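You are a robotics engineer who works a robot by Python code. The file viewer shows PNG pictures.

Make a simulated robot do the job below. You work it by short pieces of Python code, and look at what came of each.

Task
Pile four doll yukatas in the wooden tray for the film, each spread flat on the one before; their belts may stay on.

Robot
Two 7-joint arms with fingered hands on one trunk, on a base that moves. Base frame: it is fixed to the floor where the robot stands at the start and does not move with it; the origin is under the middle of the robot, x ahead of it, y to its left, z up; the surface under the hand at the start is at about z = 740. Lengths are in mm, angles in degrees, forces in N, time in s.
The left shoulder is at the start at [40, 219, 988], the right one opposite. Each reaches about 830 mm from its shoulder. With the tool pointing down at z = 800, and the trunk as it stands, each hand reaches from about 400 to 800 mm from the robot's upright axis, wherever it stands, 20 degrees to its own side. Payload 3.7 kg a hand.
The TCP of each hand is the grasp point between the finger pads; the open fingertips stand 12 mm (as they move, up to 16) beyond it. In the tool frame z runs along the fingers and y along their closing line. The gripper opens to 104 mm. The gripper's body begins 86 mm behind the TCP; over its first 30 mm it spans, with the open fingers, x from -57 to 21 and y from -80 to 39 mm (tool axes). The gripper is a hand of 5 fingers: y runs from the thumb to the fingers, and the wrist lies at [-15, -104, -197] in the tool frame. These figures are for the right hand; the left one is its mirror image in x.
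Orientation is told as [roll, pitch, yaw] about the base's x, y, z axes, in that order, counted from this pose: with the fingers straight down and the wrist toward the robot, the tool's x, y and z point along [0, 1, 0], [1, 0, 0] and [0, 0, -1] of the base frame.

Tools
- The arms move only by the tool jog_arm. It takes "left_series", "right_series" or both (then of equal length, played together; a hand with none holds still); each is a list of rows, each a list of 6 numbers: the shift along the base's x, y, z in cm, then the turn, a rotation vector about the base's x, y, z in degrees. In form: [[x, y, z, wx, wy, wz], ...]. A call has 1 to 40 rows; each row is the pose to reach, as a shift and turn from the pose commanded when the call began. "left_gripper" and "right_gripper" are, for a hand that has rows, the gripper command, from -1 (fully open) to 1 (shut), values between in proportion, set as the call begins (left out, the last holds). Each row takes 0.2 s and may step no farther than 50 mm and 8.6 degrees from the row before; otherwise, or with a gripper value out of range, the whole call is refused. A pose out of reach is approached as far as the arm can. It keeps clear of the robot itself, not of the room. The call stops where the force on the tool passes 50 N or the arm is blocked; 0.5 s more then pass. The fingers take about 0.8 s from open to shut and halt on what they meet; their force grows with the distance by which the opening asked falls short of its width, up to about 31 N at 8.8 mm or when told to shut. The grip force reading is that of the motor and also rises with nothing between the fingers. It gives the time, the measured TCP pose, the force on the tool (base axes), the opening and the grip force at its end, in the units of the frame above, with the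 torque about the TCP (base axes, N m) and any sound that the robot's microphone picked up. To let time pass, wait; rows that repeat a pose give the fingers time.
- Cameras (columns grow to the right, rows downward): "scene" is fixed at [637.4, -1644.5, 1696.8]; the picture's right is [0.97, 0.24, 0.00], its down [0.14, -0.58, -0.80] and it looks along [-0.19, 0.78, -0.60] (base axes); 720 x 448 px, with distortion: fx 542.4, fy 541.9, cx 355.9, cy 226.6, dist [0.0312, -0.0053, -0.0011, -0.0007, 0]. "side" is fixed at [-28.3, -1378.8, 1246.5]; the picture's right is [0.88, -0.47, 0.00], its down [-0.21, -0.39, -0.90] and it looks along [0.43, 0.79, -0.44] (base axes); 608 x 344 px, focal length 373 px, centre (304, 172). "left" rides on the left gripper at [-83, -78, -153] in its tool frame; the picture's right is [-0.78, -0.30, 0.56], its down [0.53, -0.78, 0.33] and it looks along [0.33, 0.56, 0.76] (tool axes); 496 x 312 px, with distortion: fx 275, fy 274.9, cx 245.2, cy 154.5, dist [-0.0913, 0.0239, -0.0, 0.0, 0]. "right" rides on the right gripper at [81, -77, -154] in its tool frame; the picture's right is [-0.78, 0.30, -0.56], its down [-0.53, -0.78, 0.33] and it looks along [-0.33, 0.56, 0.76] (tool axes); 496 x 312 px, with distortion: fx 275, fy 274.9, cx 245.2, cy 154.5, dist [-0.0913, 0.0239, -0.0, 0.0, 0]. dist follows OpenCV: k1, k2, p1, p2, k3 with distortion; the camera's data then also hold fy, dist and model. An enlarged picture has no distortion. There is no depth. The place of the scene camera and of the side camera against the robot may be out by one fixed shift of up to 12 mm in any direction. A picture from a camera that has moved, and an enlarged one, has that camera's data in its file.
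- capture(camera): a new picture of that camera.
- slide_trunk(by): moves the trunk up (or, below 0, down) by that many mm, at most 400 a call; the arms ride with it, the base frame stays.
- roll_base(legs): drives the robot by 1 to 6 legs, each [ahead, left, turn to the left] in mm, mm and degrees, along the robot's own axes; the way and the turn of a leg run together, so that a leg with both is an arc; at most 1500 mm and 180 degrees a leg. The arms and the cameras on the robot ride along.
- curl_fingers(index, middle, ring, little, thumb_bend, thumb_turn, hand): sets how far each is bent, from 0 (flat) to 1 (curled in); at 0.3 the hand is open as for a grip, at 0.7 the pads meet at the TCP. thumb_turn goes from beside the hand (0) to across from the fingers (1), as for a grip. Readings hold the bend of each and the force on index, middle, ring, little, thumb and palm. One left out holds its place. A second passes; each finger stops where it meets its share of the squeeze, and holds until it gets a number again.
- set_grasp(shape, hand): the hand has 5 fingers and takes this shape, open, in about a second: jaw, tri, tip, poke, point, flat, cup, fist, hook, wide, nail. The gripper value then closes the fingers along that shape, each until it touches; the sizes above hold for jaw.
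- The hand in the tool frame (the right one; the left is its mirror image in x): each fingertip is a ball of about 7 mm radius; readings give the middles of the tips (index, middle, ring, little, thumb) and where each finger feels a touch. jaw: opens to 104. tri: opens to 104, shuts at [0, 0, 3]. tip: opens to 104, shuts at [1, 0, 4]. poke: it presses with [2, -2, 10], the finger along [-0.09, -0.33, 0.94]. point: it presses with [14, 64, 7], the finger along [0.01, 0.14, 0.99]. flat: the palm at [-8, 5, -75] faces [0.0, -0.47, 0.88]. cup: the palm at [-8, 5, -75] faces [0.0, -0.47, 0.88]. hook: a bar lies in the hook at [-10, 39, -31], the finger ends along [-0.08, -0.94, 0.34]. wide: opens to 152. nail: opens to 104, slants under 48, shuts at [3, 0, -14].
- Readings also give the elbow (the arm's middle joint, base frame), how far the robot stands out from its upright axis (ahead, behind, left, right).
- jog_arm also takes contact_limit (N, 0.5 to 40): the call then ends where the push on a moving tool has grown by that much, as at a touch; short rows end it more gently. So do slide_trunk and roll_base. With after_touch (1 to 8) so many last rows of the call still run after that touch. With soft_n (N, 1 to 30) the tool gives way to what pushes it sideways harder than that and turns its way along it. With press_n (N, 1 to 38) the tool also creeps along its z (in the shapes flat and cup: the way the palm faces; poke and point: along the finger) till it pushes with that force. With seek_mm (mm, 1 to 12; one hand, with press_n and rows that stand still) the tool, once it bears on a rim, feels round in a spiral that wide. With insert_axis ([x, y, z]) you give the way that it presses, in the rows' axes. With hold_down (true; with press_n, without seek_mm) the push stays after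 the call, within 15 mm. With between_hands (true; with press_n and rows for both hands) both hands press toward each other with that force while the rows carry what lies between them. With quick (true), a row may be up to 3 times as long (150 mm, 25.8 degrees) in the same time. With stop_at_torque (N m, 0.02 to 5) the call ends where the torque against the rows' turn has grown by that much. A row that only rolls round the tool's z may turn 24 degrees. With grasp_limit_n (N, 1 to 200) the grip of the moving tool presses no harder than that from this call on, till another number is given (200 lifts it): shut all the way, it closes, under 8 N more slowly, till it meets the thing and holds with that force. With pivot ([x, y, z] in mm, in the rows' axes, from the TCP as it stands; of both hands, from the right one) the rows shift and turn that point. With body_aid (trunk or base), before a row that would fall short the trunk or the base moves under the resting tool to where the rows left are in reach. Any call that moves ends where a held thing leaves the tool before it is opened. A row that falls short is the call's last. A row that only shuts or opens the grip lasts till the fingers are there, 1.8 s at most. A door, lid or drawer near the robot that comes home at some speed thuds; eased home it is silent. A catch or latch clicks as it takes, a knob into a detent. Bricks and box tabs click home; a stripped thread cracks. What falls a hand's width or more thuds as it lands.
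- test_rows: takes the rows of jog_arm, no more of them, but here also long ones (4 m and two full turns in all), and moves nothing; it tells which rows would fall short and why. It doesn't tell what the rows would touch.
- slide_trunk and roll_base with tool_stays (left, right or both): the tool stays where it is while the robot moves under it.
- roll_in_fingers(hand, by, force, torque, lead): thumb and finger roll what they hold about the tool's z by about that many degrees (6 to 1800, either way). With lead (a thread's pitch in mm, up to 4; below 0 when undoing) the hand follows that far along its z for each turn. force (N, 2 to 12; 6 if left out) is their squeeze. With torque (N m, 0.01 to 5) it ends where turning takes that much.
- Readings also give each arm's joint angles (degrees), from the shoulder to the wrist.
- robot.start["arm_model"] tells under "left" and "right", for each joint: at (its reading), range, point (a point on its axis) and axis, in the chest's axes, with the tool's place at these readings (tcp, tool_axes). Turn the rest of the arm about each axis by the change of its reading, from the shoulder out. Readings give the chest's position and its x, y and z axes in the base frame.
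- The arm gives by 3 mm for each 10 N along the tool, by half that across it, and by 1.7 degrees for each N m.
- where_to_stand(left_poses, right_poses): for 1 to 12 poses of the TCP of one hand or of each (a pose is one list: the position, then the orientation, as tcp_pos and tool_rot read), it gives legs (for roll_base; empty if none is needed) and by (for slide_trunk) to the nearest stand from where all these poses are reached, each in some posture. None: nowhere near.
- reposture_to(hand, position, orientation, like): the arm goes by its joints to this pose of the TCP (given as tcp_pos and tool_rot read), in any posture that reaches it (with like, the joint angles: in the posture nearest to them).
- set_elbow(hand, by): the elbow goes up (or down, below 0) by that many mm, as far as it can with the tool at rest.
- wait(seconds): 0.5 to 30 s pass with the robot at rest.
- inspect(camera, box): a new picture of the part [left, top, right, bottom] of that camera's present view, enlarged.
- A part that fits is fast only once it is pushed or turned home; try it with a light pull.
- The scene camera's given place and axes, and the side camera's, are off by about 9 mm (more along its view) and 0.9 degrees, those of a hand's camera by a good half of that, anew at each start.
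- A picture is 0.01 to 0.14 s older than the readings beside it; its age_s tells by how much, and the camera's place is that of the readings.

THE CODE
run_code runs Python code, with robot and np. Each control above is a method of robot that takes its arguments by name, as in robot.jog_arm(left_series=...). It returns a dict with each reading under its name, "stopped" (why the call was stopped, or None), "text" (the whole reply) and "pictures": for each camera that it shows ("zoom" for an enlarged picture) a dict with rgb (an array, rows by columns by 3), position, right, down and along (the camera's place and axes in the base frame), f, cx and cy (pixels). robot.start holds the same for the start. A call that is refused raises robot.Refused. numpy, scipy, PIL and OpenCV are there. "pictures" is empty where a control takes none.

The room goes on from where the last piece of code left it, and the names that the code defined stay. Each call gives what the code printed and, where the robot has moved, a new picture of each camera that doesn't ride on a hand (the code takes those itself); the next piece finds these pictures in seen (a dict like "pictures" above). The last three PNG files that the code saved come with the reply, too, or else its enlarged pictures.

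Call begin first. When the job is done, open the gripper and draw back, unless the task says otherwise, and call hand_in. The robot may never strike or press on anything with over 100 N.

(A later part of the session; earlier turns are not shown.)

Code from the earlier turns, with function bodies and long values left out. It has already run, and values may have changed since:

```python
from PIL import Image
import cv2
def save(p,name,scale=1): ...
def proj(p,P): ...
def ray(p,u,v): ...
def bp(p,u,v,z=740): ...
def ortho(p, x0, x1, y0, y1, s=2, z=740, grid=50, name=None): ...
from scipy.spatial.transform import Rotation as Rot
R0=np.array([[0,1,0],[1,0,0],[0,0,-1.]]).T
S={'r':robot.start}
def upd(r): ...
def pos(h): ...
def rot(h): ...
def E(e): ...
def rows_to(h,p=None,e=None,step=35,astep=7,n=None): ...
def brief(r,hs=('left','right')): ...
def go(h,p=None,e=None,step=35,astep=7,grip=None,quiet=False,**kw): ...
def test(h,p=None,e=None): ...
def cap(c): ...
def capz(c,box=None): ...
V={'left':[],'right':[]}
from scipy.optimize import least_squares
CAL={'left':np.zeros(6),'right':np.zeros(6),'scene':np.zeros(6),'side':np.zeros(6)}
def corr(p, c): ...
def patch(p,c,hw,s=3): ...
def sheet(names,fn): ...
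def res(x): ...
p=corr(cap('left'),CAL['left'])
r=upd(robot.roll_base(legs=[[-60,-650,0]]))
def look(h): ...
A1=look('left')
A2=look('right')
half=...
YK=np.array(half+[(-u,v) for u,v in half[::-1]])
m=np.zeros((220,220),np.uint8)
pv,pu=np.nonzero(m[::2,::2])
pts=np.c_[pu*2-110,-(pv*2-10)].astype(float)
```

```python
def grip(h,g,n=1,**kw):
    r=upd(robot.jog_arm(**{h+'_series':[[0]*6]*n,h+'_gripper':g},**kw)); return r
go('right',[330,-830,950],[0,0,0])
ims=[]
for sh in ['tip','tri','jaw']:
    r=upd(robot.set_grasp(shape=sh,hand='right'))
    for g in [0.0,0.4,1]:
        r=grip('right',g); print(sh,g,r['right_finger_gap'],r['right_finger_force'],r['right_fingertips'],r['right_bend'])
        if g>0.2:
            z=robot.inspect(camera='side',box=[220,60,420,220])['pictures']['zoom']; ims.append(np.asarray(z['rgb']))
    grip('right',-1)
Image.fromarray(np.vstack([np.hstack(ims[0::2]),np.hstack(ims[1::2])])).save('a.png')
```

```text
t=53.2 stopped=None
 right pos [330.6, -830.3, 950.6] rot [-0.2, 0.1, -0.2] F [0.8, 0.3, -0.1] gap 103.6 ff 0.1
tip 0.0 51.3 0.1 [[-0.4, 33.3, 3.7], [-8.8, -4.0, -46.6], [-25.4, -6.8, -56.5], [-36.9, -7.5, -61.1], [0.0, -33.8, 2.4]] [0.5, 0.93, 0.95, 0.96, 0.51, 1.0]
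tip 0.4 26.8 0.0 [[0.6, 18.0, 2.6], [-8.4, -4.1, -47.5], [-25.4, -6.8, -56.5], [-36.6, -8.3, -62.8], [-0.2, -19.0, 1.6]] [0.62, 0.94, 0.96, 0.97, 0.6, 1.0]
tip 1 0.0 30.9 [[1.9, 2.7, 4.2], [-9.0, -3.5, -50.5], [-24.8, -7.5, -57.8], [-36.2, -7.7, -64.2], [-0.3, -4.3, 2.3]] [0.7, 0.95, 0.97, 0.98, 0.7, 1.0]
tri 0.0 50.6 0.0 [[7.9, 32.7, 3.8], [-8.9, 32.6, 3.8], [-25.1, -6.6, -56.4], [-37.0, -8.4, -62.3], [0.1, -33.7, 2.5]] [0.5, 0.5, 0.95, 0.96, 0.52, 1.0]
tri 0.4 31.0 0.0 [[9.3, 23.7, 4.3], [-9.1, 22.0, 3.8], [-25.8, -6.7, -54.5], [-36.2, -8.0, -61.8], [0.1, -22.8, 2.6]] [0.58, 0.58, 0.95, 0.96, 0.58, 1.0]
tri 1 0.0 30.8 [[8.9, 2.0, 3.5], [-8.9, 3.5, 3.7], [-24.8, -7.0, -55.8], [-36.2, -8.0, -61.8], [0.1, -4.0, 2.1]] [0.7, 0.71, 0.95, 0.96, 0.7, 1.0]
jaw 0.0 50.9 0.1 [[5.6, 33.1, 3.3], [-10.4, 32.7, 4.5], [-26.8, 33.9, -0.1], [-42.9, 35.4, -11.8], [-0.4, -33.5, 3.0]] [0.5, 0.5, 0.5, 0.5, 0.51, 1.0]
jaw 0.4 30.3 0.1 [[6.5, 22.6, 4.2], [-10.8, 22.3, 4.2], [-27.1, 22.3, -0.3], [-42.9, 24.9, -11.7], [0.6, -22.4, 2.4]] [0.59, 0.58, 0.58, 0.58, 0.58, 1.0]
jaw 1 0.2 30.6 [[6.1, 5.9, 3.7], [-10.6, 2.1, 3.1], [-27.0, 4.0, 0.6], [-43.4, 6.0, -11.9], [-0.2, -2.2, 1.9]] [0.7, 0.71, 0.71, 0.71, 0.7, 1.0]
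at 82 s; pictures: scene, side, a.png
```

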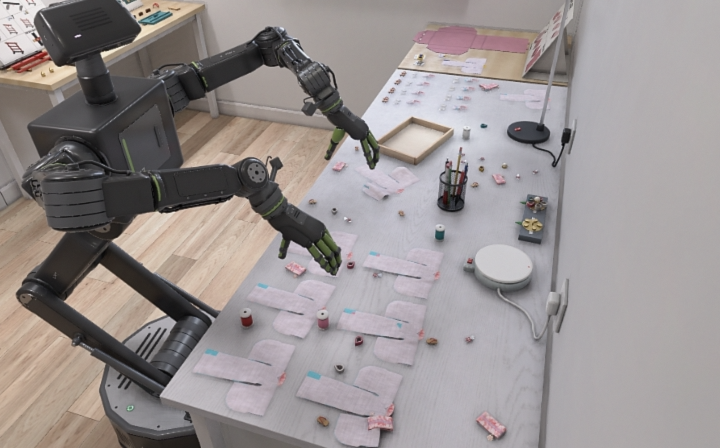

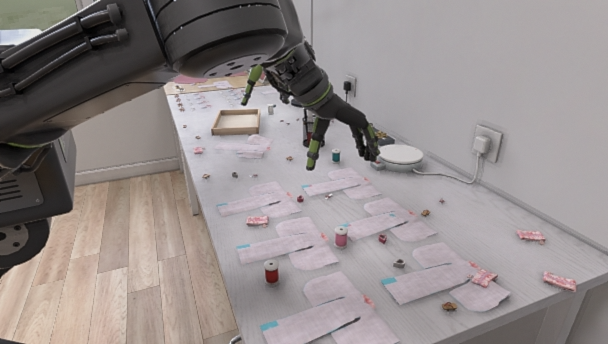

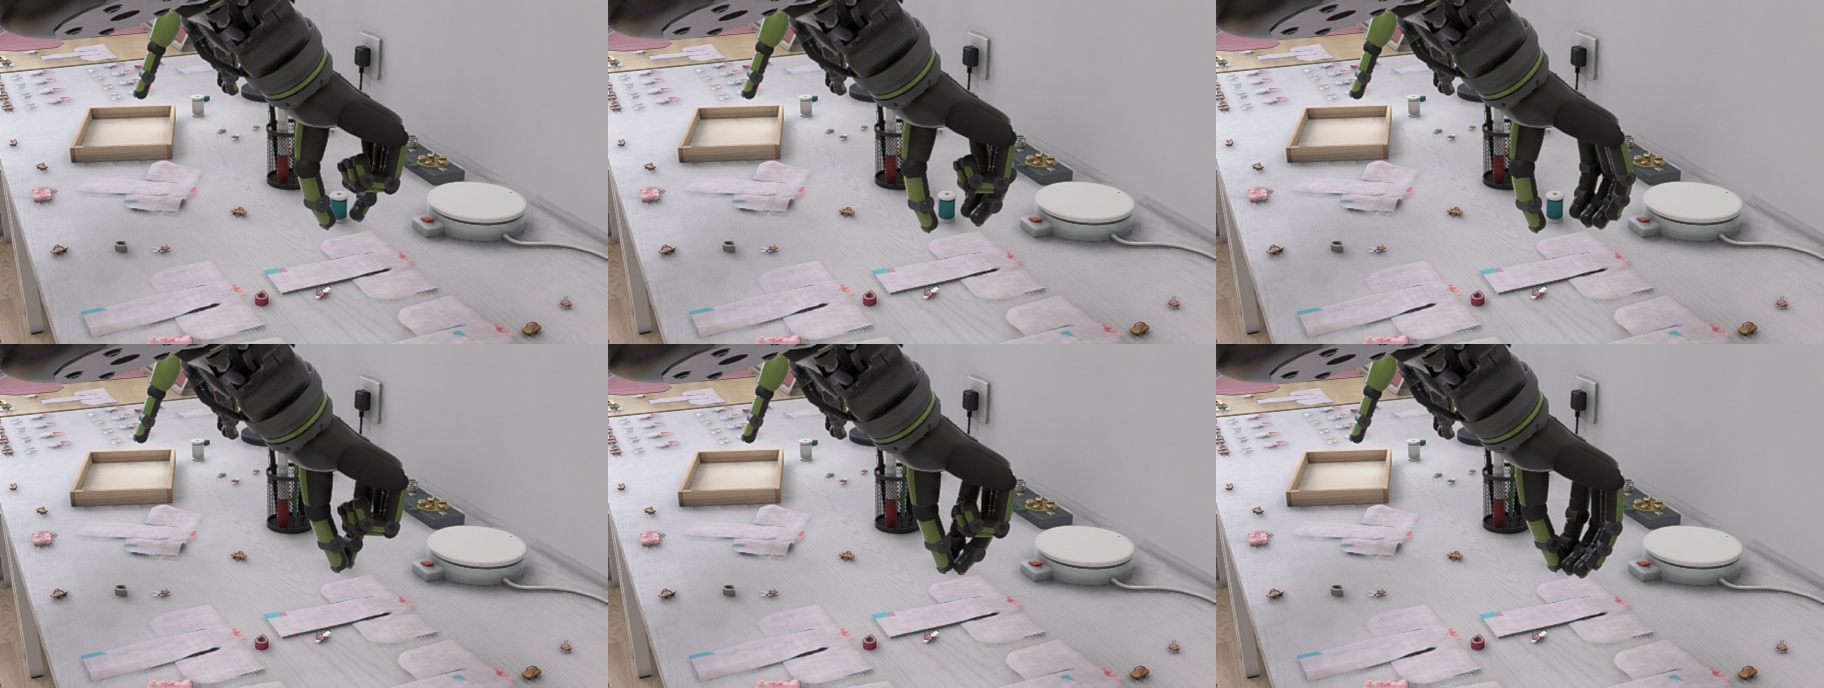

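```python
for h in ['left','right']:
    upd(robot.set_grasp(shape='tip',hand=h)); grip(h,0.4)
go('left',[300,-400,950],[0,0,0])
D1=look('left'); ortho(D1,130,480,-750,-400,s=2.5,z=739,name='a.png');
go('right',[430,-700,800],[0,0,0])
print(S['r']['right_joint angles'],S['r']['right_elbow'])
D2=look('right'); save(D2,'b.png',2)
```

```text
t=91.2 stopped=None
 left pos [300.1, -399.9, 949.7] rot [-0.2, 0.3, -0.2] F [-0.7, -0.1, 0.2] gap 31.5 ff 0.1
t=92.1 stopped=None
 right pos [352.9, -798.8, 915.1] rot [-0.2, 0.1, -0.2] F [0.0, -0.3, 0.0] gap 30.4 ff 0.0
[-66.3, 147.0, 58.1, 100.2, -111.6, 55.2, -102.4] [88.4, -1038.6, 1213.2]
at 92 s; pictures: scene, side, a.png, b.png
```

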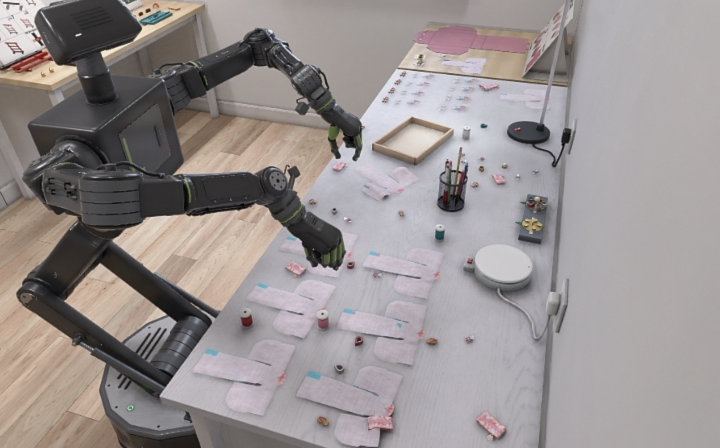

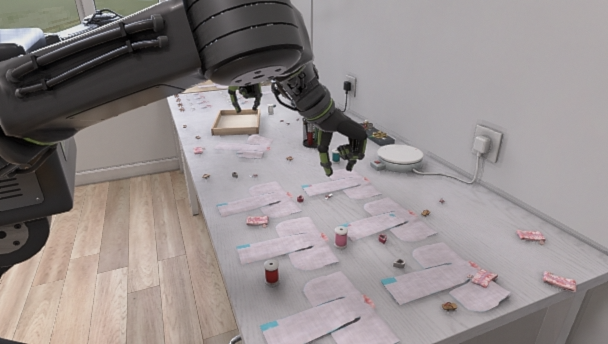

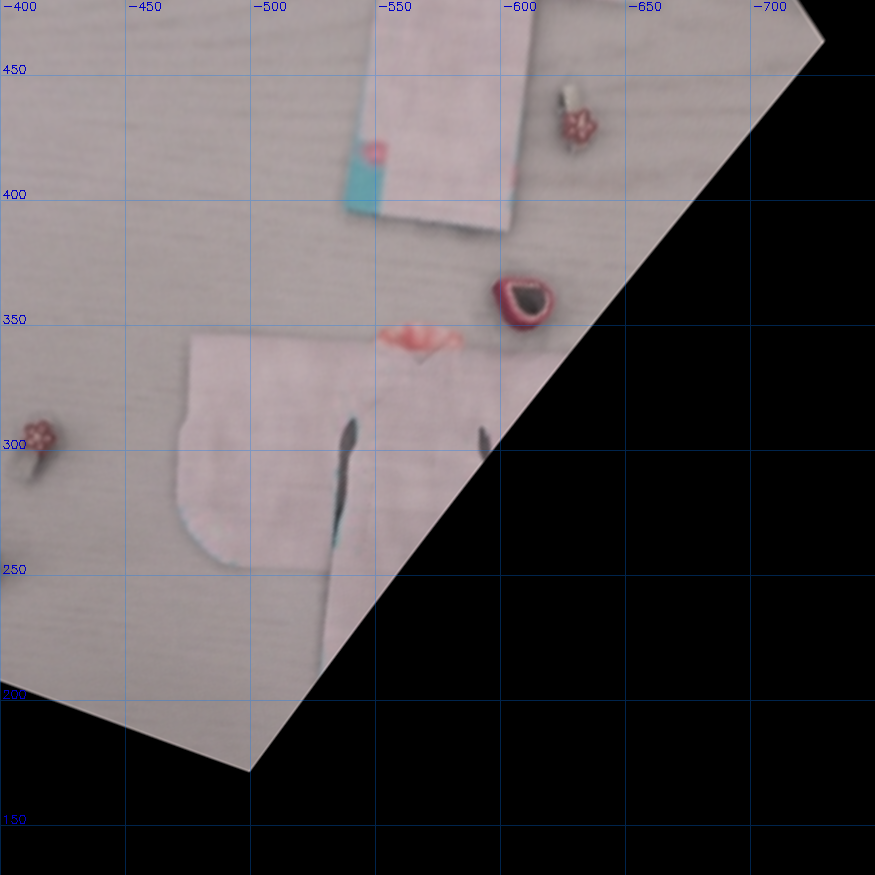

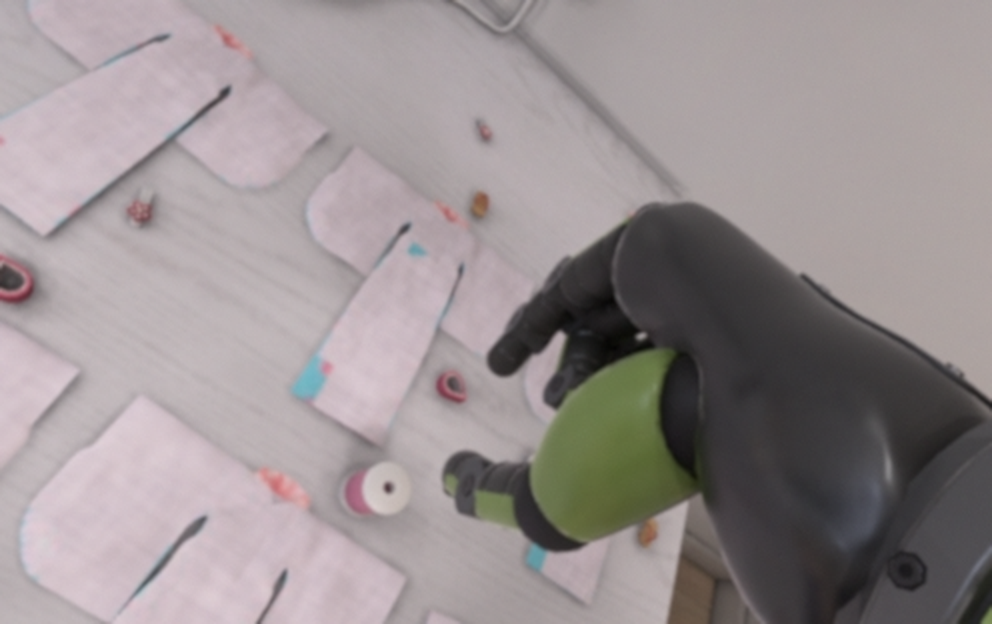

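```python
AM=robot.start['arm_model']
def fk(h,q):
    m=AM[h]; Rm=np.eye(3); t=np.zeros(3); pts=[]
    for i in range(7):
        a=np.array(m['axis'][i],float); a/=np.linalg.norm(a); p=np.array(m['point'][i],float)
        pts.append(Rm@p+t)
        Ri=Rot.from_rotvec(a*np.radians(q[i]-m['at'][i])).as_matrix()
        t=Rm@(p-Ri@p)+t; Rm=Rm@Ri
    return Rm@np.array(m['tcp'])+t, Rm@np.array(m['tool_axes']).T, np.array(pts)
def chest(): return np.array(S['r']['chest position']),np.array(S['r']['chest axes']).T
for h in ['left','right']:
    c,C=chest(); p,Rm,pts=fk(h,S['r'][h+'_joint angles']); print(h,S['r'][h+'_joint angles'],c+C@p,pos(h),c+C@pts[3],S['r'][h+'_elbow'])
def ik(h,p,Rt,q0,c=None,C=None,w=0.02,qref=None):
    if c is None: c,C=chest()
    pl=C.T@(np.array(p,float)-c); Rl=C.T@Rt.as_matrix()@R0
    rg=np.array(AM[h]['range']); qref=np.array(q0 if qref is None else qref,float)
    def f(q):
        pp,Rm,_=fk(h,q); U,_,Vt=np.linalg.svd(Rm@Rl.T)
        return np.r_[pp-pl,Rot.from_matrix(U@Vt).as_rotvec(degrees=True)*3,w*(q-qref)]
    s=least_squares(f,np.clip(q0,rg[:,0]+1,rg[:,1]-1),bounds=(rg[:,0],rg[:,1]))
    return s.x,np.linalg.norm(f(s.x)[:6]),np.minimum(s.x-rg[:,0],rg[:,1]-s.x).min()
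ql=np.array(S['r']['left_joint angles'])
for sg in [[1,1,1,1,1,1,1],[1,1,-1,1,-1,1,-1],[1,1,-1,1,-1,-1,-1],[1,1,1,1,1,-1,1],[1,1,1,1,-1,-1,-1]]:
    p,Rm,pts=fk('right',ql*sg); print(sg,np.round(p),np.round(Rm[:,2],2),np.round(Rm[:,1],2),np.round(pts[3]))
print(np.round(fk('left',ql)[0]),np.round(fk('left',ql)[2][3]))
```

```text
left [103.5, 61.7, -99.4, 112.4, 67.0, -67.0, 56.1] [ 299.28779993 -397.41183312  949.76803939] [ 299.6 -399.7  950. ] [  -8.49098767 -170.08402298 1144.99193696] [-8.3, -176.3, 1143.9]
right [-66.3, 147.0, 58.1, 100.2, -111.6, 55.2, -102.4] [ 351.81653622 -797.05347369  915.97864207] [ 352.9 -798.8  915.1] [   88.25448599 -1036.17691364  1212.30360555] [88.4, -1038.6, 1213.2]
[1, 1, 1, 1, 1, 1, 1] [ 511. -259. -158.] [-0.  0. -1.] [ 1.    0.01 -0.  ] [ 203. -487.   38.]
[1, 1, -1, 1, -1, 1, -1] [ -66. -608. -296.] [ 0.35  0.19 -0.92] [-0.47 -0.81 -0.35] [ 170. -506.   30.]
[1, 1, -1, 1, -1, -1, -1] [-277. -485.   33.] [-0.79  0.6   0.12] [-0.14 -0.38  0.92] [ 170. -506.   30.]
[1, 1, 1, 1, 1, -1, 1] [ 364. -118.  194.] [-0.17  0.95  0.27] [ 0.05 -0.27  0.96] [ 203. -487.   38.]
[1, 1, 1, 1, -1, -1, -1] [ 424. -140. -138.] [-0.1   0.89 -0.44] [ 0.22 -0.42 -0.88] [ 203. -487.   38.]
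[ 510.  263. -159.] [203. 491.  36.]
at 92 s; pictures: none, as the robot has not moved
```

```python
go('right',[280,-900,1020],[0,0,0])
q,e,mg=ik('right',[280,-920,1020],E([0,0,0]),ql); print(np.round(q),e,mg)
try:
    r=upd(robot.reposture_to(hand='right',position=[280,-920,1020],orientation=[0,0,0],like=[float(v) for v in q])); brief(r); print(r['right_joint angles'],r['right_elbow'])
except robot.Refused as ex: print('refused',ex)
```

```text
t=93.5 stopped=None
 right pos [279.8, -899.4, 1020.1] rot [0.4, -0.1, 0.3] F [0.3, -0.7, 0.6] gap 30.4 ff 0.0
[111.  63. -95. 114.  75. -76.  54.] 0.0022556268409396475 29.86367062108384
t=99.5 stopped=None
 left pos [300.6, -400.6, 949.6] rot [-0.1, 0.3, -0.1] F [-0.3, 0.2, 0.3] gap 31.5 ff 0.0
 right pos [280.5, -919.9, 1019.5] rot [-0.1, 0.1, -0.2] F [0.1, 0.3, 0.0] gap 30.4 ff 0.0
[107.7, 62.3, -89.9, 114.2, 74.4, -78.5, 53.8] [-12.6, -1153.5, 1158.3]
at 99 s; pictures: scene, side
```

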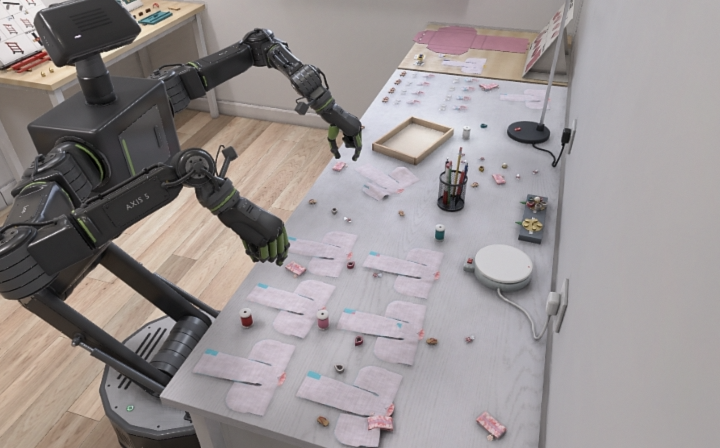

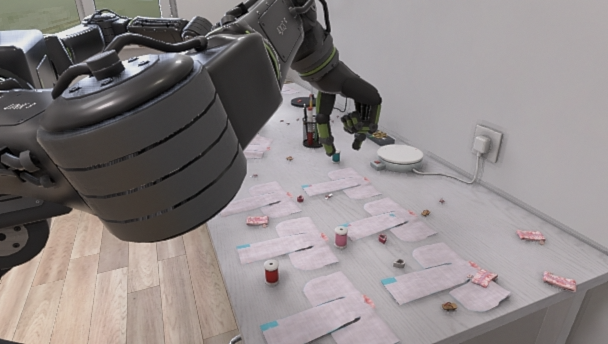

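```python
def tips(h):
    Rm=rot(h).as_matrix()@R0
    return pos(h)+np.array(S['r'][h+'_fingertips'])@Rm.T
def touch(h,zmin,lim=3,step=2.0):
    d=pos(h)[2]-zmin; n=int(np.ceil(d/step))
    r=upd(robot.jog_arm(**{h+'_series':[[0,0,-d*i/n/10,0,0,0] for i in range(1,n+1)]},contact_limit=lim))
    brief(r,(h,)); print(r[h+'_finger forces'],np.round(tips(h)[[0,4]],1).tolist()); return r
go('right',[400,-700,880],[0,0,0]); go('right',[400,-700,768],[0,0,0],step=20)
r=touch('right',738); print(r['text'][-600:])
go('right',[400,-700,800],[0,0,0],step=20)
go('left',[400,-450,850],[0,0,0]); go('left',[400,-450,768],[0,0,0],step=20)
r=touch('left',738)
go('left',[400,-450,800],[0,0,0],step=20)
```

```text
t=102.3 stopped=None
 right pos [401.7, -699.4, 880.7] rot [-0.3, -0.1, 0.5] F [0.7, 0.8, -0.1] gap 30.4 ff 0.0
t=104.5 stopped=None
 right pos [399.2, -701.1, 768.9] rot [0.3, 0.2, -0.1] F [-0.8, -0.6, -0.7] gap 30.4 ff 0.0
t=107.1 stopped=stopped in row 11 (right hand): the force on the tool changed by as much as was asked; the commanded pose now lies on the row's line, as far along as the tool got
 right pos [399.0, -701.7, 752.7] rot [0.3, 0.2, -0.1] F [-0.9, -0.3, 0.3] gap 30.4 ff 0.0
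[0.7, 0.0, 0.1, 0.1, 0.0, 0.1] [[422.1, -701.7, 749.0], [375.2, -700.7, 750.2]]
1], -, -, -, -]
right_joint angles: [79.1, 15.5, -103.2, 72.6, 46.3, -57.1, 76.9]
right_elbow: [135.5, -947.7, 1042.5]
right joints allow a turn about the tool's z of: [70.0, -40.0]
trunk travel left (down, up): [-346.0, 125.0]
robot x, y, heading: [-211.6, -662.8, 0.1]
stands out: [658.0, 375.0, 560.0, 357.0]
chest position: [-207.9, -662.3, 1107.8]
chest axes: [[1.0, 0.0049, -0.0023], [-0.0049, 1.0, -0.0012], [0.0023, 0.0013, 1.0]]
stopped in row 11 (right hand): the force on the tool changed by as much as was asked; the commanded pose now lies on the row's line, as far along as the tool got
t=108.7 stopped=None
 right pos [399.4, -699.1, 799.8] rot [0.3, 0.2, -0.1] F [0.3, -0.5, -0.1] gap 30.4 ff 0.0
t=111.0 stopped=None
 left pos [400.1, -449.9, 849.6] rot [0.0, -0.1, -0.1] F [-0.3, 0.3, 0.1] gap 31.5 ff 0.1
t=112.4 stopped=None
 left pos [399.4, -452.2, 766.5] rot [0.0, 0.0, -0.1] F [-1.1, 0.3, 0.2] gap 31.5 ff 0.1
t=115.2 stopped=stopped in row 11 (left hand): the force on the tool changed by as much as was asked; the commanded pose now lies on the row's line, as far along as the tool got
 left pos [398.6, -450.8, 751.7] rot [0.0, -0.1, -0.1] F [0.3, 0.9, 1.9] gap 32.5 ff 0.1
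[0.9, 0.0, 0.0, 0.0, 0.3, 0.0] [[419.9, -451.2, 748.0], [374.1, -451.8, 748.5]]
t=116.2 stopped=None
 left pos [400.0, -450.3, 799.5] rot [0.0, -0.1, -0.2] F [0.7, -0.4, 0.1] gap 33.0 ff 0.1
at 116 s; pictures: scene, side
```

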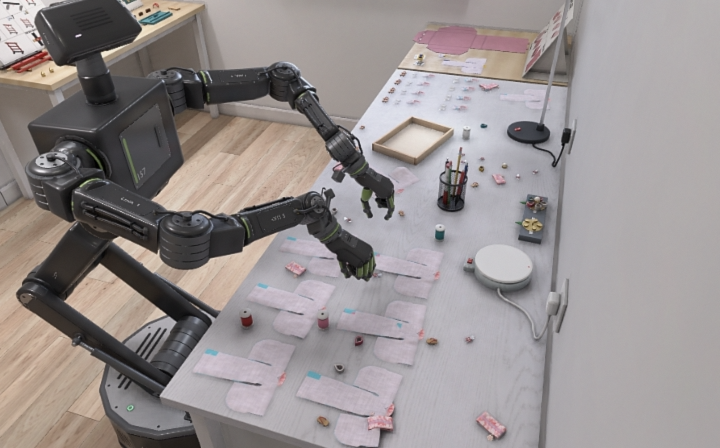

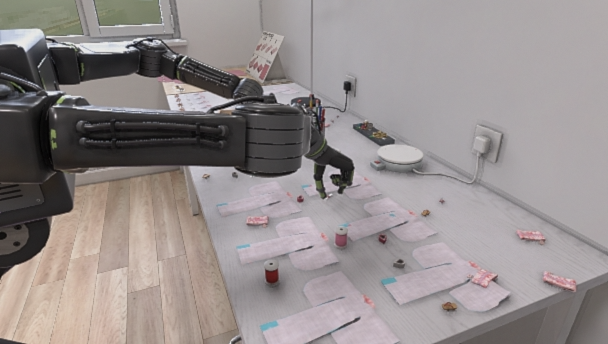

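```python
def hp(C,psi,z,U=56,W=-24,al=28,ro=8,pi=-1.5):
    c,s=np.cos(np.radians(psi)),np.sin(np.radians(psi)); f=np.array([c,s]); l=np.array([-s,c])
    C=np.array(C[:2],float)
    return {'left':(np.r_[C+W*f+U*l,z],[-ro,pi,psi-al]),'right':(np.r_[C+W*f-U*l,z],[ro,pi,psi+al])}
def rows2(T,step=35,astep=7):
    n=max(rows_to(h,T[h][0],T[h][1],step,astep)[1] for h in T)
    return {h+'_series':rows_to(h,T[h][0],T[h][1],n=n)[0] for h in T}
def go2(T,step=35,astep=7,quiet=False,**kw):
    r=upd(robot.jog_arm(**rows2(T,step,astep),**kw))
    if not quiet: brief(r)
    return r
def test2(T): return robot.test_rows(**rows2(T))['text']
go2(hp([340,-600],0,860,U=125,al=10,ro=0))
for U,al,ro in [(56,0,0),(56,20,0),(56,30,0),(56,40,0),(56,20,10),(56,28,8),(56,10,20),(56,0,25),(50,28,12),(45,25,20)]:
    t=test2(hp([340,-590],0,860,U=U,al=al,ro=ro)); print(U,al,ro,[l for l in t.split('\n') if 'fingertips at' not in l])
```

```text
t=117.5 stopped=None
 left pos [317.8, -476.3, 859.6] rot [0.1, -1.4, -9.8] F [0.1, 0.2, -0.1] gap 33.0 ff 0.1
 right pos [315.9, -725.6, 859.6] rot [0.2, -1.5, 9.9] F [1.0, -0.2, -0.4] gap 30.4 ff 0.2
56 0 0 ['every row is in reach']
56 20 0 ['every row is in reach']
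56 30 0 ['every row is in reach']
56 40 0 ['every row is in reach']
56 20 10 ['every row is in reach']
56 28 8 ['every row is in reach']
56 10 20 ['every row is in reach']
56 0 25 ['every row is in reach']
50 28 12 ['every row is in reach']
45 25 20 ['every row is in reach']
at 118 s; pictures: scene, side
```

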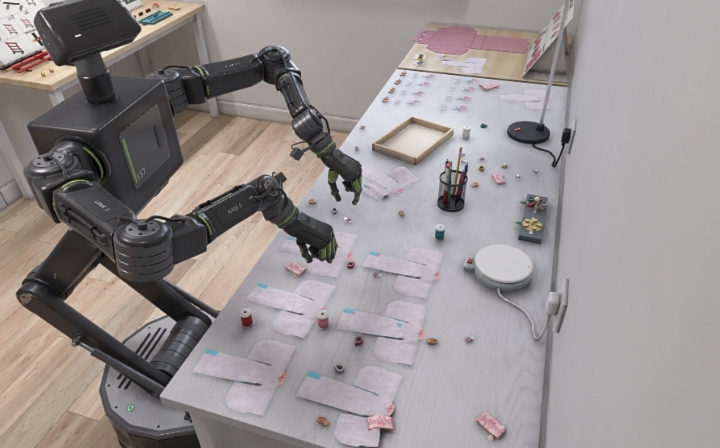

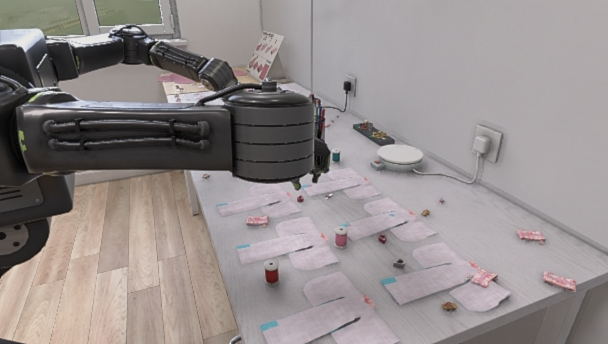

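```python
for U,al,ro in [(56,28,8),(56,30,10),(56,25,15),(56,35,10),(56,20,20),(52,30,15),(56,35,5),(56,40,5)]:
    T=hp([0,0],0,0,U=U,al=al,ro=ro,W=0); p,e=T['right']; M=E(e).as_matrix()@R0
    f=lambda v:np.round(p+M@np.array(v,float))
    print(U,al,ro,'cam',f([81,-77,-154]),'knuckle',f([24,55,-70]),f([15,55,-30]),'idx',f([0,22,4]),'little',f([-50,20,-35]),'ring',f([-30,20,-26]))
save(robot.inspect(camera='scene',box=[240,100,400,280])['pictures']['zoom'],'a.png',1.5)
```

```text
56 28 8 cam [-99. -42. 162.] knuckle [ 40. -19.  74.] [ 43. -21.  33.] idx [ 19. -45.  -3.] little [ 43. -95.  28.] ring [ 33. -76.  22.]
56 30 10 cam [-97. -51. 164.] knuckle [ 40. -20.  75.] [ 42. -21.  34.] idx [ 19. -44.  -3.] little [ 44. -94.  26.] ring [ 34. -76.  21.]
56 25 15 cam [-90. -56. 168.] knuckle [ 46. -29.  75.] [ 46. -27.  34.] idx [ 20. -46.  -3.] little [  42. -100.   21.] ring [ 33. -80.  18.]
56 35 10 cam [-97. -59. 164.] knuckle [ 37. -16.  75.] [ 39. -17.  34.] idx [ 18. -43.  -3.] little [ 48. -90.  26.] ring [ 35. -73.  21.]
56 20 20 cam [-85. -62. 170.] knuckle [ 50. -39.  75.] [ 50. -34.  35.] idx [ 20. -47.  -3.] little [  39. -105.   16.] ring [ 31. -84.  15.]
52 30 15 cam [-90. -59. 168.] knuckle [ 43. -21.  75.] [ 44. -19.  34.] idx [ 19. -40.  -3.] little [ 46. -92.  21.] ring [ 35. -73.  18.]
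56 35 5 cam [-105.  -47.  158.] knuckle [ 33. -11.  73.] [ 37. -15.  33.] idx [ 18. -43.  -3.] little [ 46. -88.  31.] ring [ 34. -71.  24.]
56 40 5 cam [-105.  -57.  158.] knuckle [29. -8. 73.] [ 34. -12.  33.] idx [ 17. -42.  -3.] little [ 49. -84.  31.] ring [ 36. -68.  24.]
at 118 s; pictures: a.png
```

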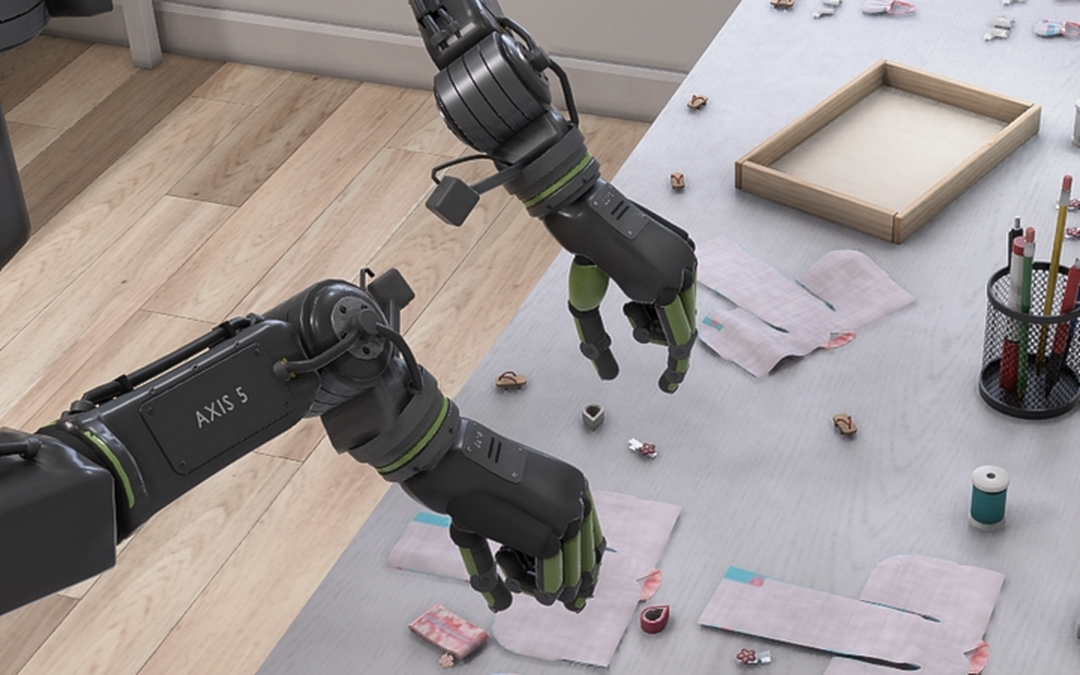

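```python
def drive_to(x,y,hd,**kw):
    x0,y0,h0=S['r']['robot x, y, heading']; c,s=np.cos(np.radians(h0)),np.sin(np.radians(h0))
    dx,dy=x-x0,y-y0; legs=[]
    a,l=c*dx+s*dy,-s*dx+c*dy
    legs=[[float(a),float(l),0]]
    if abs(hd-h0)>0.5: legs.append([0,0,float(hd-h0)])
    r=upd(robot.roll_base(legs=legs,**kw)); brief(r); print(r['robot x, y, heading']); return r
drive_to(-140,-590,0.1)
go2(hp([520,-590],-6,880,U=90,al=20,ro=5))
a=look('left'); b=look('right')
i1=ortho(a,370,650,-730,-450,s=2.5,z=742); i2=ortho(b,370,650,-730,-450,s=2.5,z=742)
Image.fromarray(np.hstack([i1,i2])).save('a.png')
Image.fromarray(np.hstack([a['rgb'],b['rgb']])).save('b.png')
```

```text
t=119.3 stopped=None
 left pos [388.2, -402.2, 861.0] rot [0.1, -1.4, -9.8] F [0.5, -0.2, 0.3] gap 33.0 ff 0.1
 right pos [387.0, -652.1, 860.6] rot [0.0, -1.7, 9.9] F [-0.3, -0.2, -0.3] gap 30.4 ff 0.0
[-143.5, -588.1, 0.1]
t=121.5 stopped=None
 left pos [504.6, -497.2, 878.3] rot [-5.1, -1.3, -25.9] F [-1.0, 0.7, 0.6] gap 33.0 ff 0.1
 right pos [486.0, -675.5, 880.5] rot [5.0, -1.3, 13.8] F [0.1, 0.3, -0.1] gap 30.4 ff 0.1
at 122 s; pictures: scene, side, a.png, b.png
```

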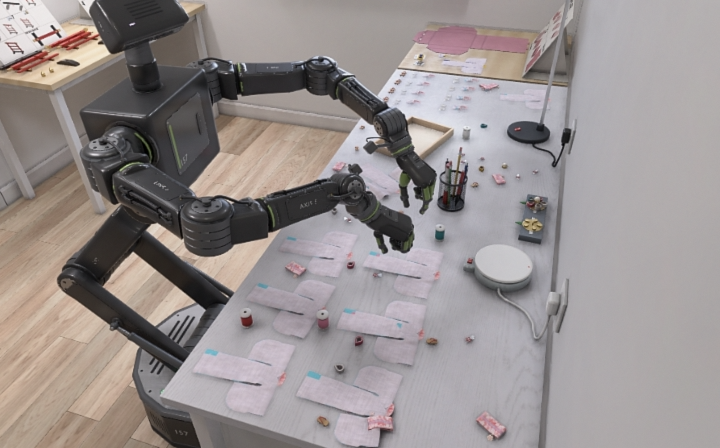

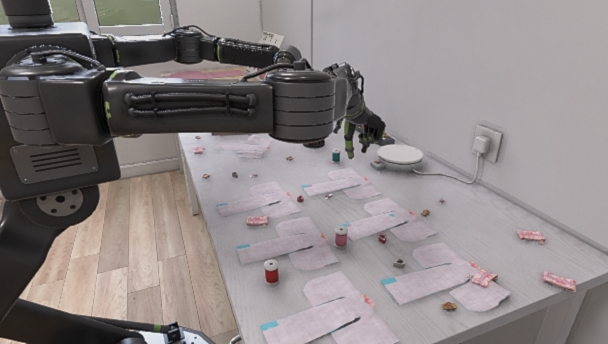

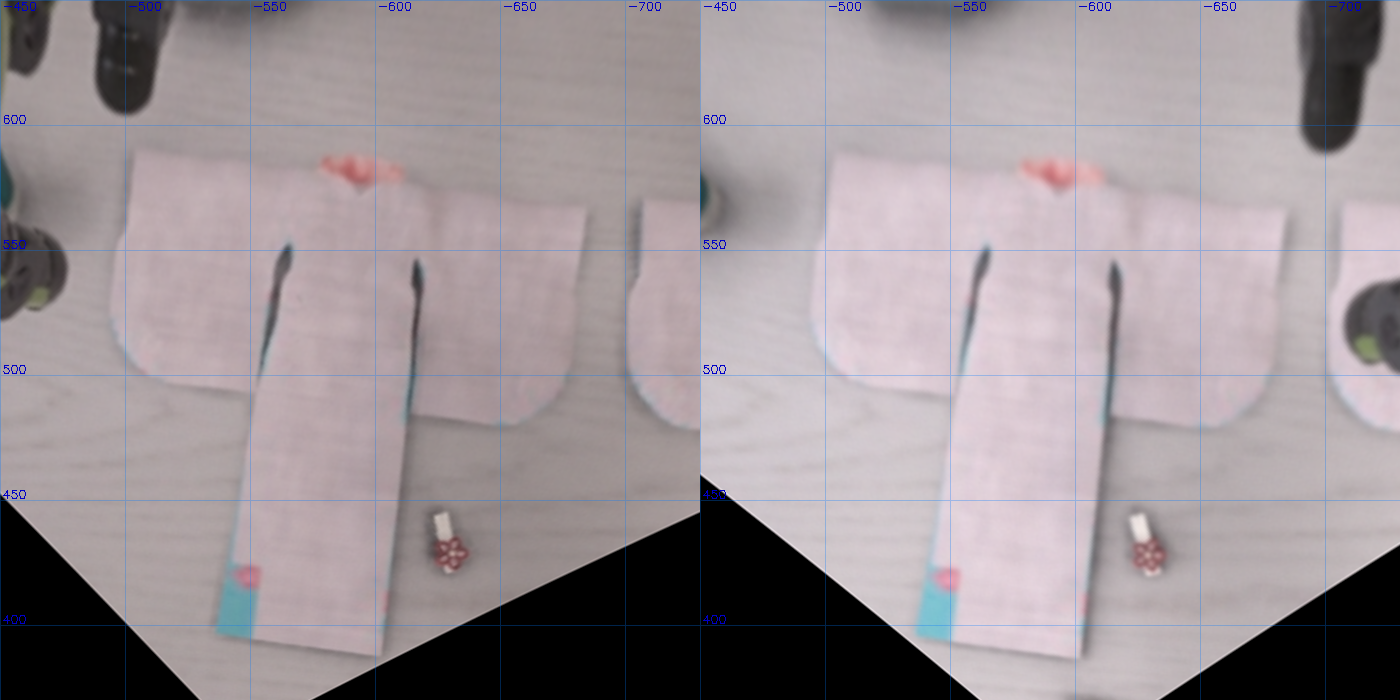

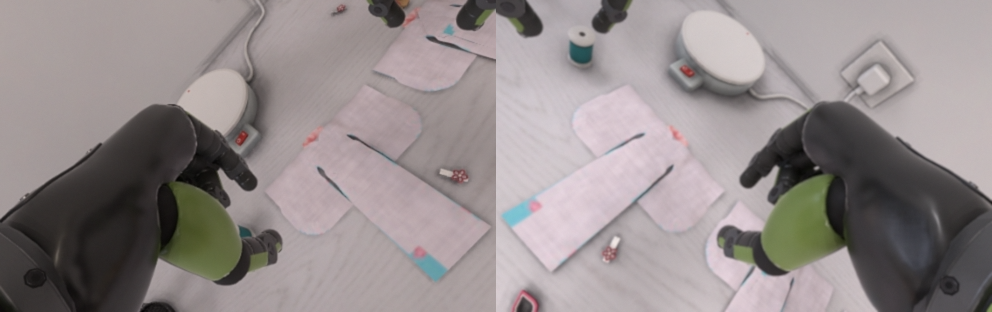

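```python
G=dict(U=56,W=-27,al=30,ro=10)
CA,psA=[578,-594.5],-6.9
go2(hp(CA,psA,830,U=75,W=-27,al=30,ro=10))
go2(hp(CA,psA,775,**G),step=10,contact_limit=6)
def snap(name='a.png',box=None,cam='scene',sc=1.0):
    a=cap('left');b=cap('right')
    top=cv2.resize(np.hstack([a['rgb'],b['rgb']]).astype(np.uint8),None,fx=1.45,fy=1.45,interpolation=cv2.INTER_CUBIC)
    if box is not None:
        boxes=box if isinstance(box[0],(list,tuple)) else [(cam,box)]
        zs=[np.asarray(robot.inspect(camera=c,box=list(bx))['pictures']['zoom']['rgb']).astype(np.uint8) for c,bx in boxes]
        zs=[cv2.resize(z,(719,int(z.shape[0]*719/z.shape[1])),interpolation=cv2.INTER_CUBIC) for z in zs]
        H=max(z.shape[0] for z in zs); bot=np.zeros((H,top.shape[1],3),np.uint8)
        for i,z in enumerate(zs): bot[:z.shape[0],719*i:719*i+719]=z
        top=np.vstack([top,bot])
    Image.fromarray(top).save(name)
    return corr(a,CAL['left']),corr(b,CAL['right'])
BA=[('scene',[340,205,480,300]),('side',[285,130,405,215])]
snap('a.png',BA);
```

```text
t=123.0 stopped=None
 left pos [561.9, -518.5, 829.8] rot [-10.1, -1.6, -37.2] F [0.2, 0.1, 0.1] gap 33.0 ff 0.2
 right pos [539.2, -666.6, 830.0] rot [10.0, -1.7, 23.4] F [0.4, -0.5, 0.2] gap 30.4 ff 0.2
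t=124.9 stopped=None
 left pos [559.8, -523.8, 811.2] rot [-9.9, -1.5, -37.1] F [0.4, 0.1, 0.0] gap 33.0 ff 0.1
 right pos [543.6, -656.8, 800.3] rot [10.1, -1.6, 23.2] F [0.3, -0.7, 0.0] gap 30.4 ff 0.1
at 125 s; pictures: scene, side, a.png
```

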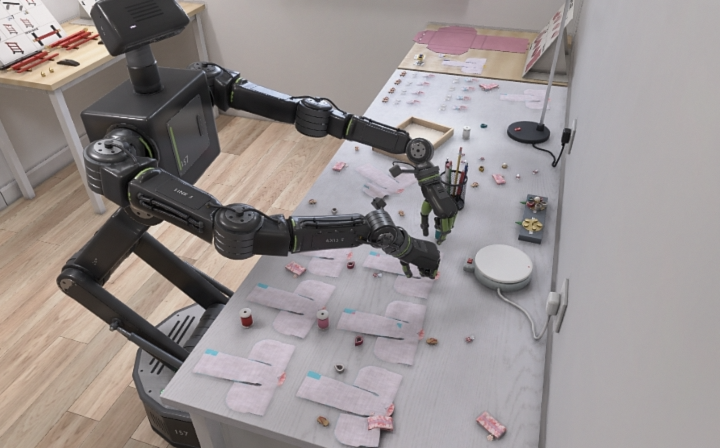

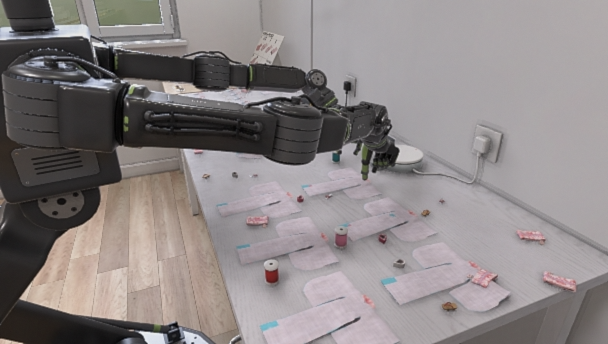

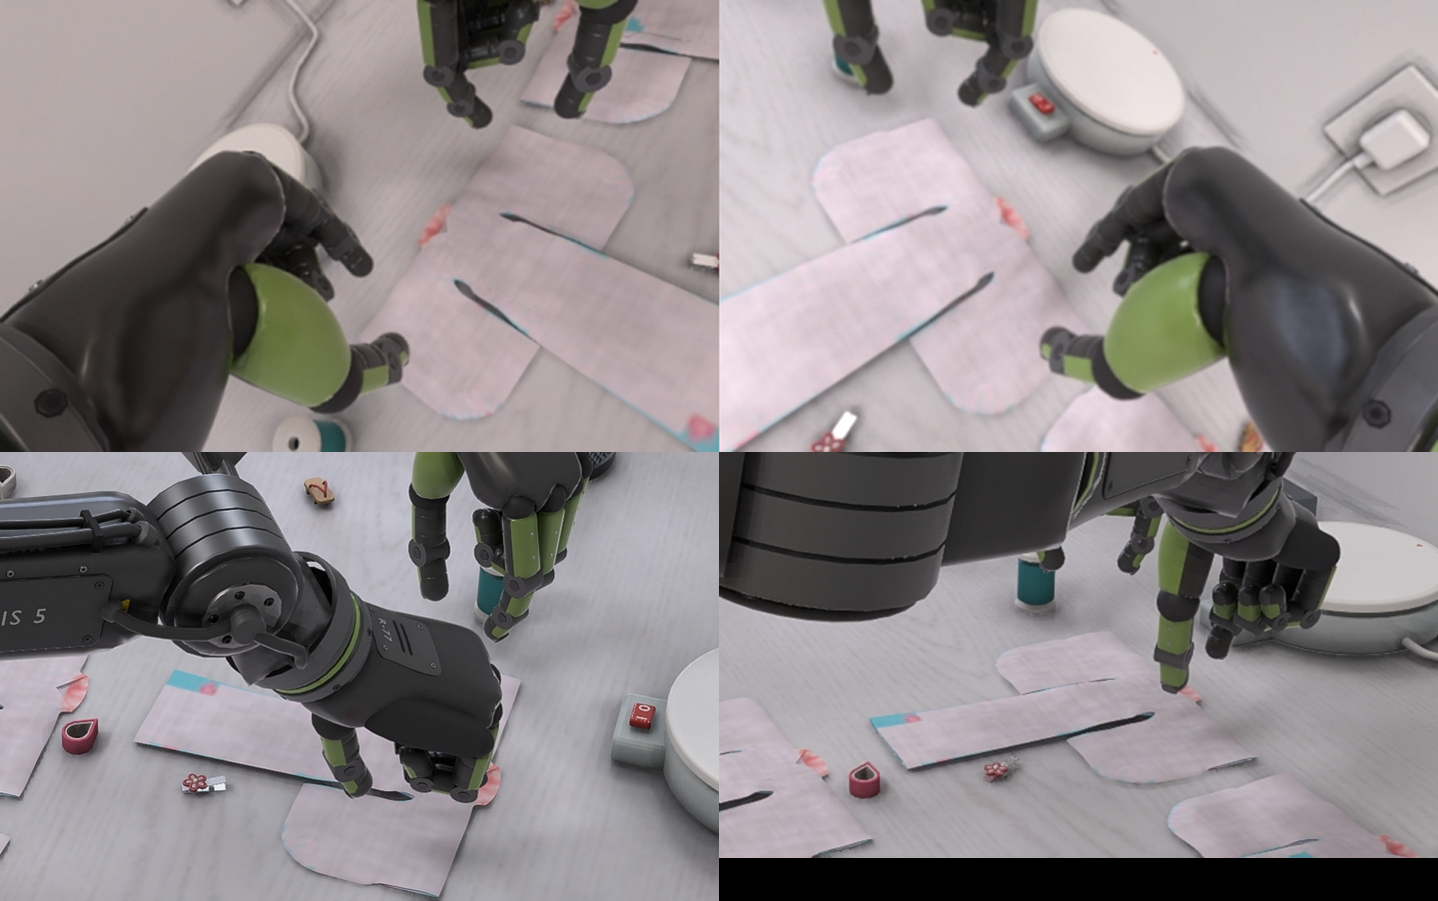

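```python
print(S['r']['text'])
print(test2(hp(CA,psA,752,**G)))
```

```text
t: 124.9
left_tcp_pos: [559.8, -523.8, 811.2]
left_tool_rot: [-9.9, -1.5, -37.1]
left_contact_force: [0.4, 0.1, 0.0]
left_ft_torque: [0.02, 0.02, 0.01]
left_finger_gap: 33.0
left_finger_force: 0.1
left_shape: tip
left_bend: [0.57, 0.93, 0.95, 0.96, 0.57, 1.0]
left_finger forces: [0.1, 0.0, 0.0, 0.0, 0.1, 0.1]
left_fingertips: [[0.0, 22.3, 4.1], [8.9, -4.1, -48.1], [24.9, -7.7, -54.5], [36.1, -8.5, -61.1], [-1.0, -24.5, 3.2]]
left_joint angles: [78.9, -0.7, -77.1, 8.8, 106.6, -52.9, -37.6]
left_elbow: [210.6, -393.4, 1050.3]
left hand out of reach, approached as far as the arm can: row 3 (row 3: the arm is stretched; short by 9.0 mm and 0.0 degrees)
right_tcp_pos: [543.6, -656.8, 800.3]
right_tool_rot: [10.1, -1.6, 23.2]
right_contact_force: [0.3, -0.7, 0.0]
right_ft_torque: [-0.03, -0.03, 0.01]
right_finger_gap: 30.4
right_finger_force: 0.1
right_shape: tip
right_bend: [0.57, 0.93, 0.95, 0.96, 0.58, 1.0]
right_finger forces: [0.1, 0.0, 0.0, 0.0, 0.1, 0.0]
right_fingertips: [[0.0, 23.1, 3.6], [-8.7, -4.0, -46.8], [-24.8, -6.6, -54.5], [-36.9, -8.6, -61.2], [0.9, -23.8, 2.6]]
right_joint angles: [78.0, 16.6, -89.5, 47.4, 87.6, -40.2, 9.3]
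right_elbow: [200.5, -881.8, 1044.9]
left joints allow a turn about the tool's z of: [0.0, 0.0]
right joints allow a turn about the tool's z of: [70.0, -20.0]
trunk travel left (down, up): [-347.0, 124.0]
robot x, y, heading: [-143.6, -588.2, 0.1]
stands out: [764.0, 374.0, 275.0, 356.0]
chest position: [-136.5, -590.8, 1109.0]
chest axes: [[1.0, 0.0037, -0.0037], [-0.0037, 1.0, 0.0003], [0.0037, -0.0003, 1.0]]
left hand would fall short: row 1, 2 (row 1: the arm is stretched; short by 19.0 mm and 0.0 degrees; the last pose is in reach with the trunk moved by -50.0 mm; with body_aid the robot looks for a place from which the rows are in reach)
left fingertips at the last pose, as now bent (base frame): [[574.0, -550.0, 749.0], [562.0, -518.0, 798.0], [569.0, -503.0, 802.0], [576.0, -493.0, 807.0], [536.0, -521.0, 749.0]]
right fingertips at the last pose, as now bent (base frame): [[567.0, -637.0, 750.0], [548.0, -664.0, 798.0], [551.0, -681.0, 803.0], [555.0, -694.0, 807.0], [523.0, -656.0, 750.0]]
at 125 s; pictures: scene, side
```

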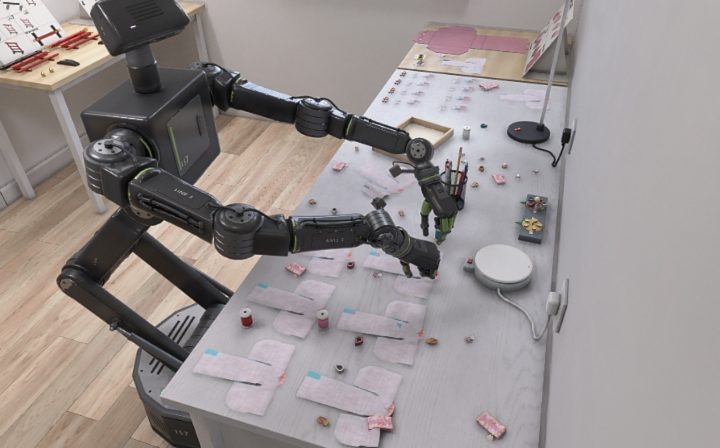

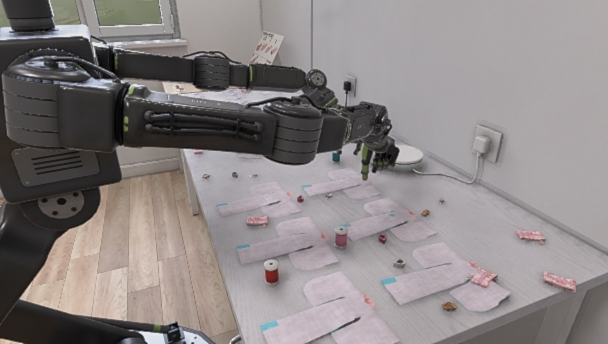

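```python
TC=np.array([417,88.]); TPSI=66.7
tf=np.array([np.cos(np.radians(TPSI)),np.sin(np.radians(TPSI))]); tl=np.array([-tf[1],tf[0]])
qn=np.array([90,30,-90,80,70,-60,30.])
def evalstand(st,zc,Ts):
    c=np.array([st[0]+5*np.cos(np.radians(st[2])),st[1]+5*np.sin(np.radians(st[2])),zc]); C=Rot.from_euler('z',st[2],degrees=True).as_matrix()
    out=[]
    for T in Ts:
        for h in T:
            q,e,m=ik(h,T[h][0],E(T[h][1]),qn,c,C); el=c+C@fk(h,q)[2][3]
            out.append('%s e%.0f m%.0f j4=%.0f el%s'%(h[0],e,m,q[3],np.round(el).astype(int).tolist()))
    print(st,zc,' | '.join(out))
Cp=TC+80*tf
for st in [(0,-240,45),(20,-250,50),(0,-200,45),(20,-280,55),(0,-180,40),(-30,-200,45)]:
    evalstand(st,1080,[hp(Cp,TPSI,755,**G),hp(TC-80*tf,TPSI,940,**G)])
evalstand((-60,-530,-6),1080,[hp(CA,psA,752,**G),hp([480,-580],psA,950,**G)])
print(robot.where_to_stand(left_poses=[list(hp(Cp,TPSI,755,**G)['left'][0])+hp(Cp,TPSI,755,**G)['left'][1]],right_poses=[list(hp(Cp,TPSI,755,**G)['right'][0])+hp(Cp,TPSI,755,**G)['right'][1]])['text'])
```

```text
(0, -240, 45) 1080 l e0 m47 j4=91 el[-7, 225, 977] | r e0 m52 j4=63 el[470, -269, 976] | l e0 m23 j4=121 el[35, 222, 1098] | r e0 m33 j4=111 el[497, -424, 1077]
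(20, -250, 50) 1080 l e0 m44 j4=89 el[-13, 207, 977] | r e0 m59 j4=72 el[507, -276, 984] | l e0 m23 j4=121 el[20, 211, 1098] | r e0 m27 j4=117 el[525, -423, 1083]
(0, -200, 45) 1080 l e0 m45 j4=95 el[5, 256, 969] | r e0 m60 j4=73 el[482, -272, 981] | l e0 m22 j4=121 el[65, 242, 1101] | r e0 m28 j4=116 el[486, -425, 1080]
(20, -280, 55) 1080 l e0 m39 j4=79 el[-20, 163, 984] | r e0 m62 j4=71 el[513, -276, 987] | l e0 m29 j4=115 el[-14, 177, 1097] | r e0 m27 j4=117 el[537, -422, 1085]
(0, -180, 40) 1080 l e0 m43 j4=101 el[20, 286, 966] | r e0 m55 j4=71 el[470, -269, 976] | l e0 m17 j4=125 el[99, 258, 1104] | r e0 m30 j4=114 el[473, -424, 1076]
(-30, -200, 45) 1080 l e0 m40 j4=87 el[0, 244, 974] | r e0 m58 j4=65 el[449, -262, 977] | l e0 m24 j4=114 el[48, 231, 1101] | r e0 m34 j4=110 el[456, -423, 1078]
(-60, -530, -6) 1080 l e0 m49 j4=69 el[300, -223, 996] | r e0 m49 j4=71 el[228, -902, 998] | l e0 m41 j4=103 el[281, -153, 1095] | r e0 m40 j4=104 el[200, -960, 1098]
legs: [[375.0, 525.0, 0.0]]
by: 100.0
at 125 s; pictures: scene, side
```

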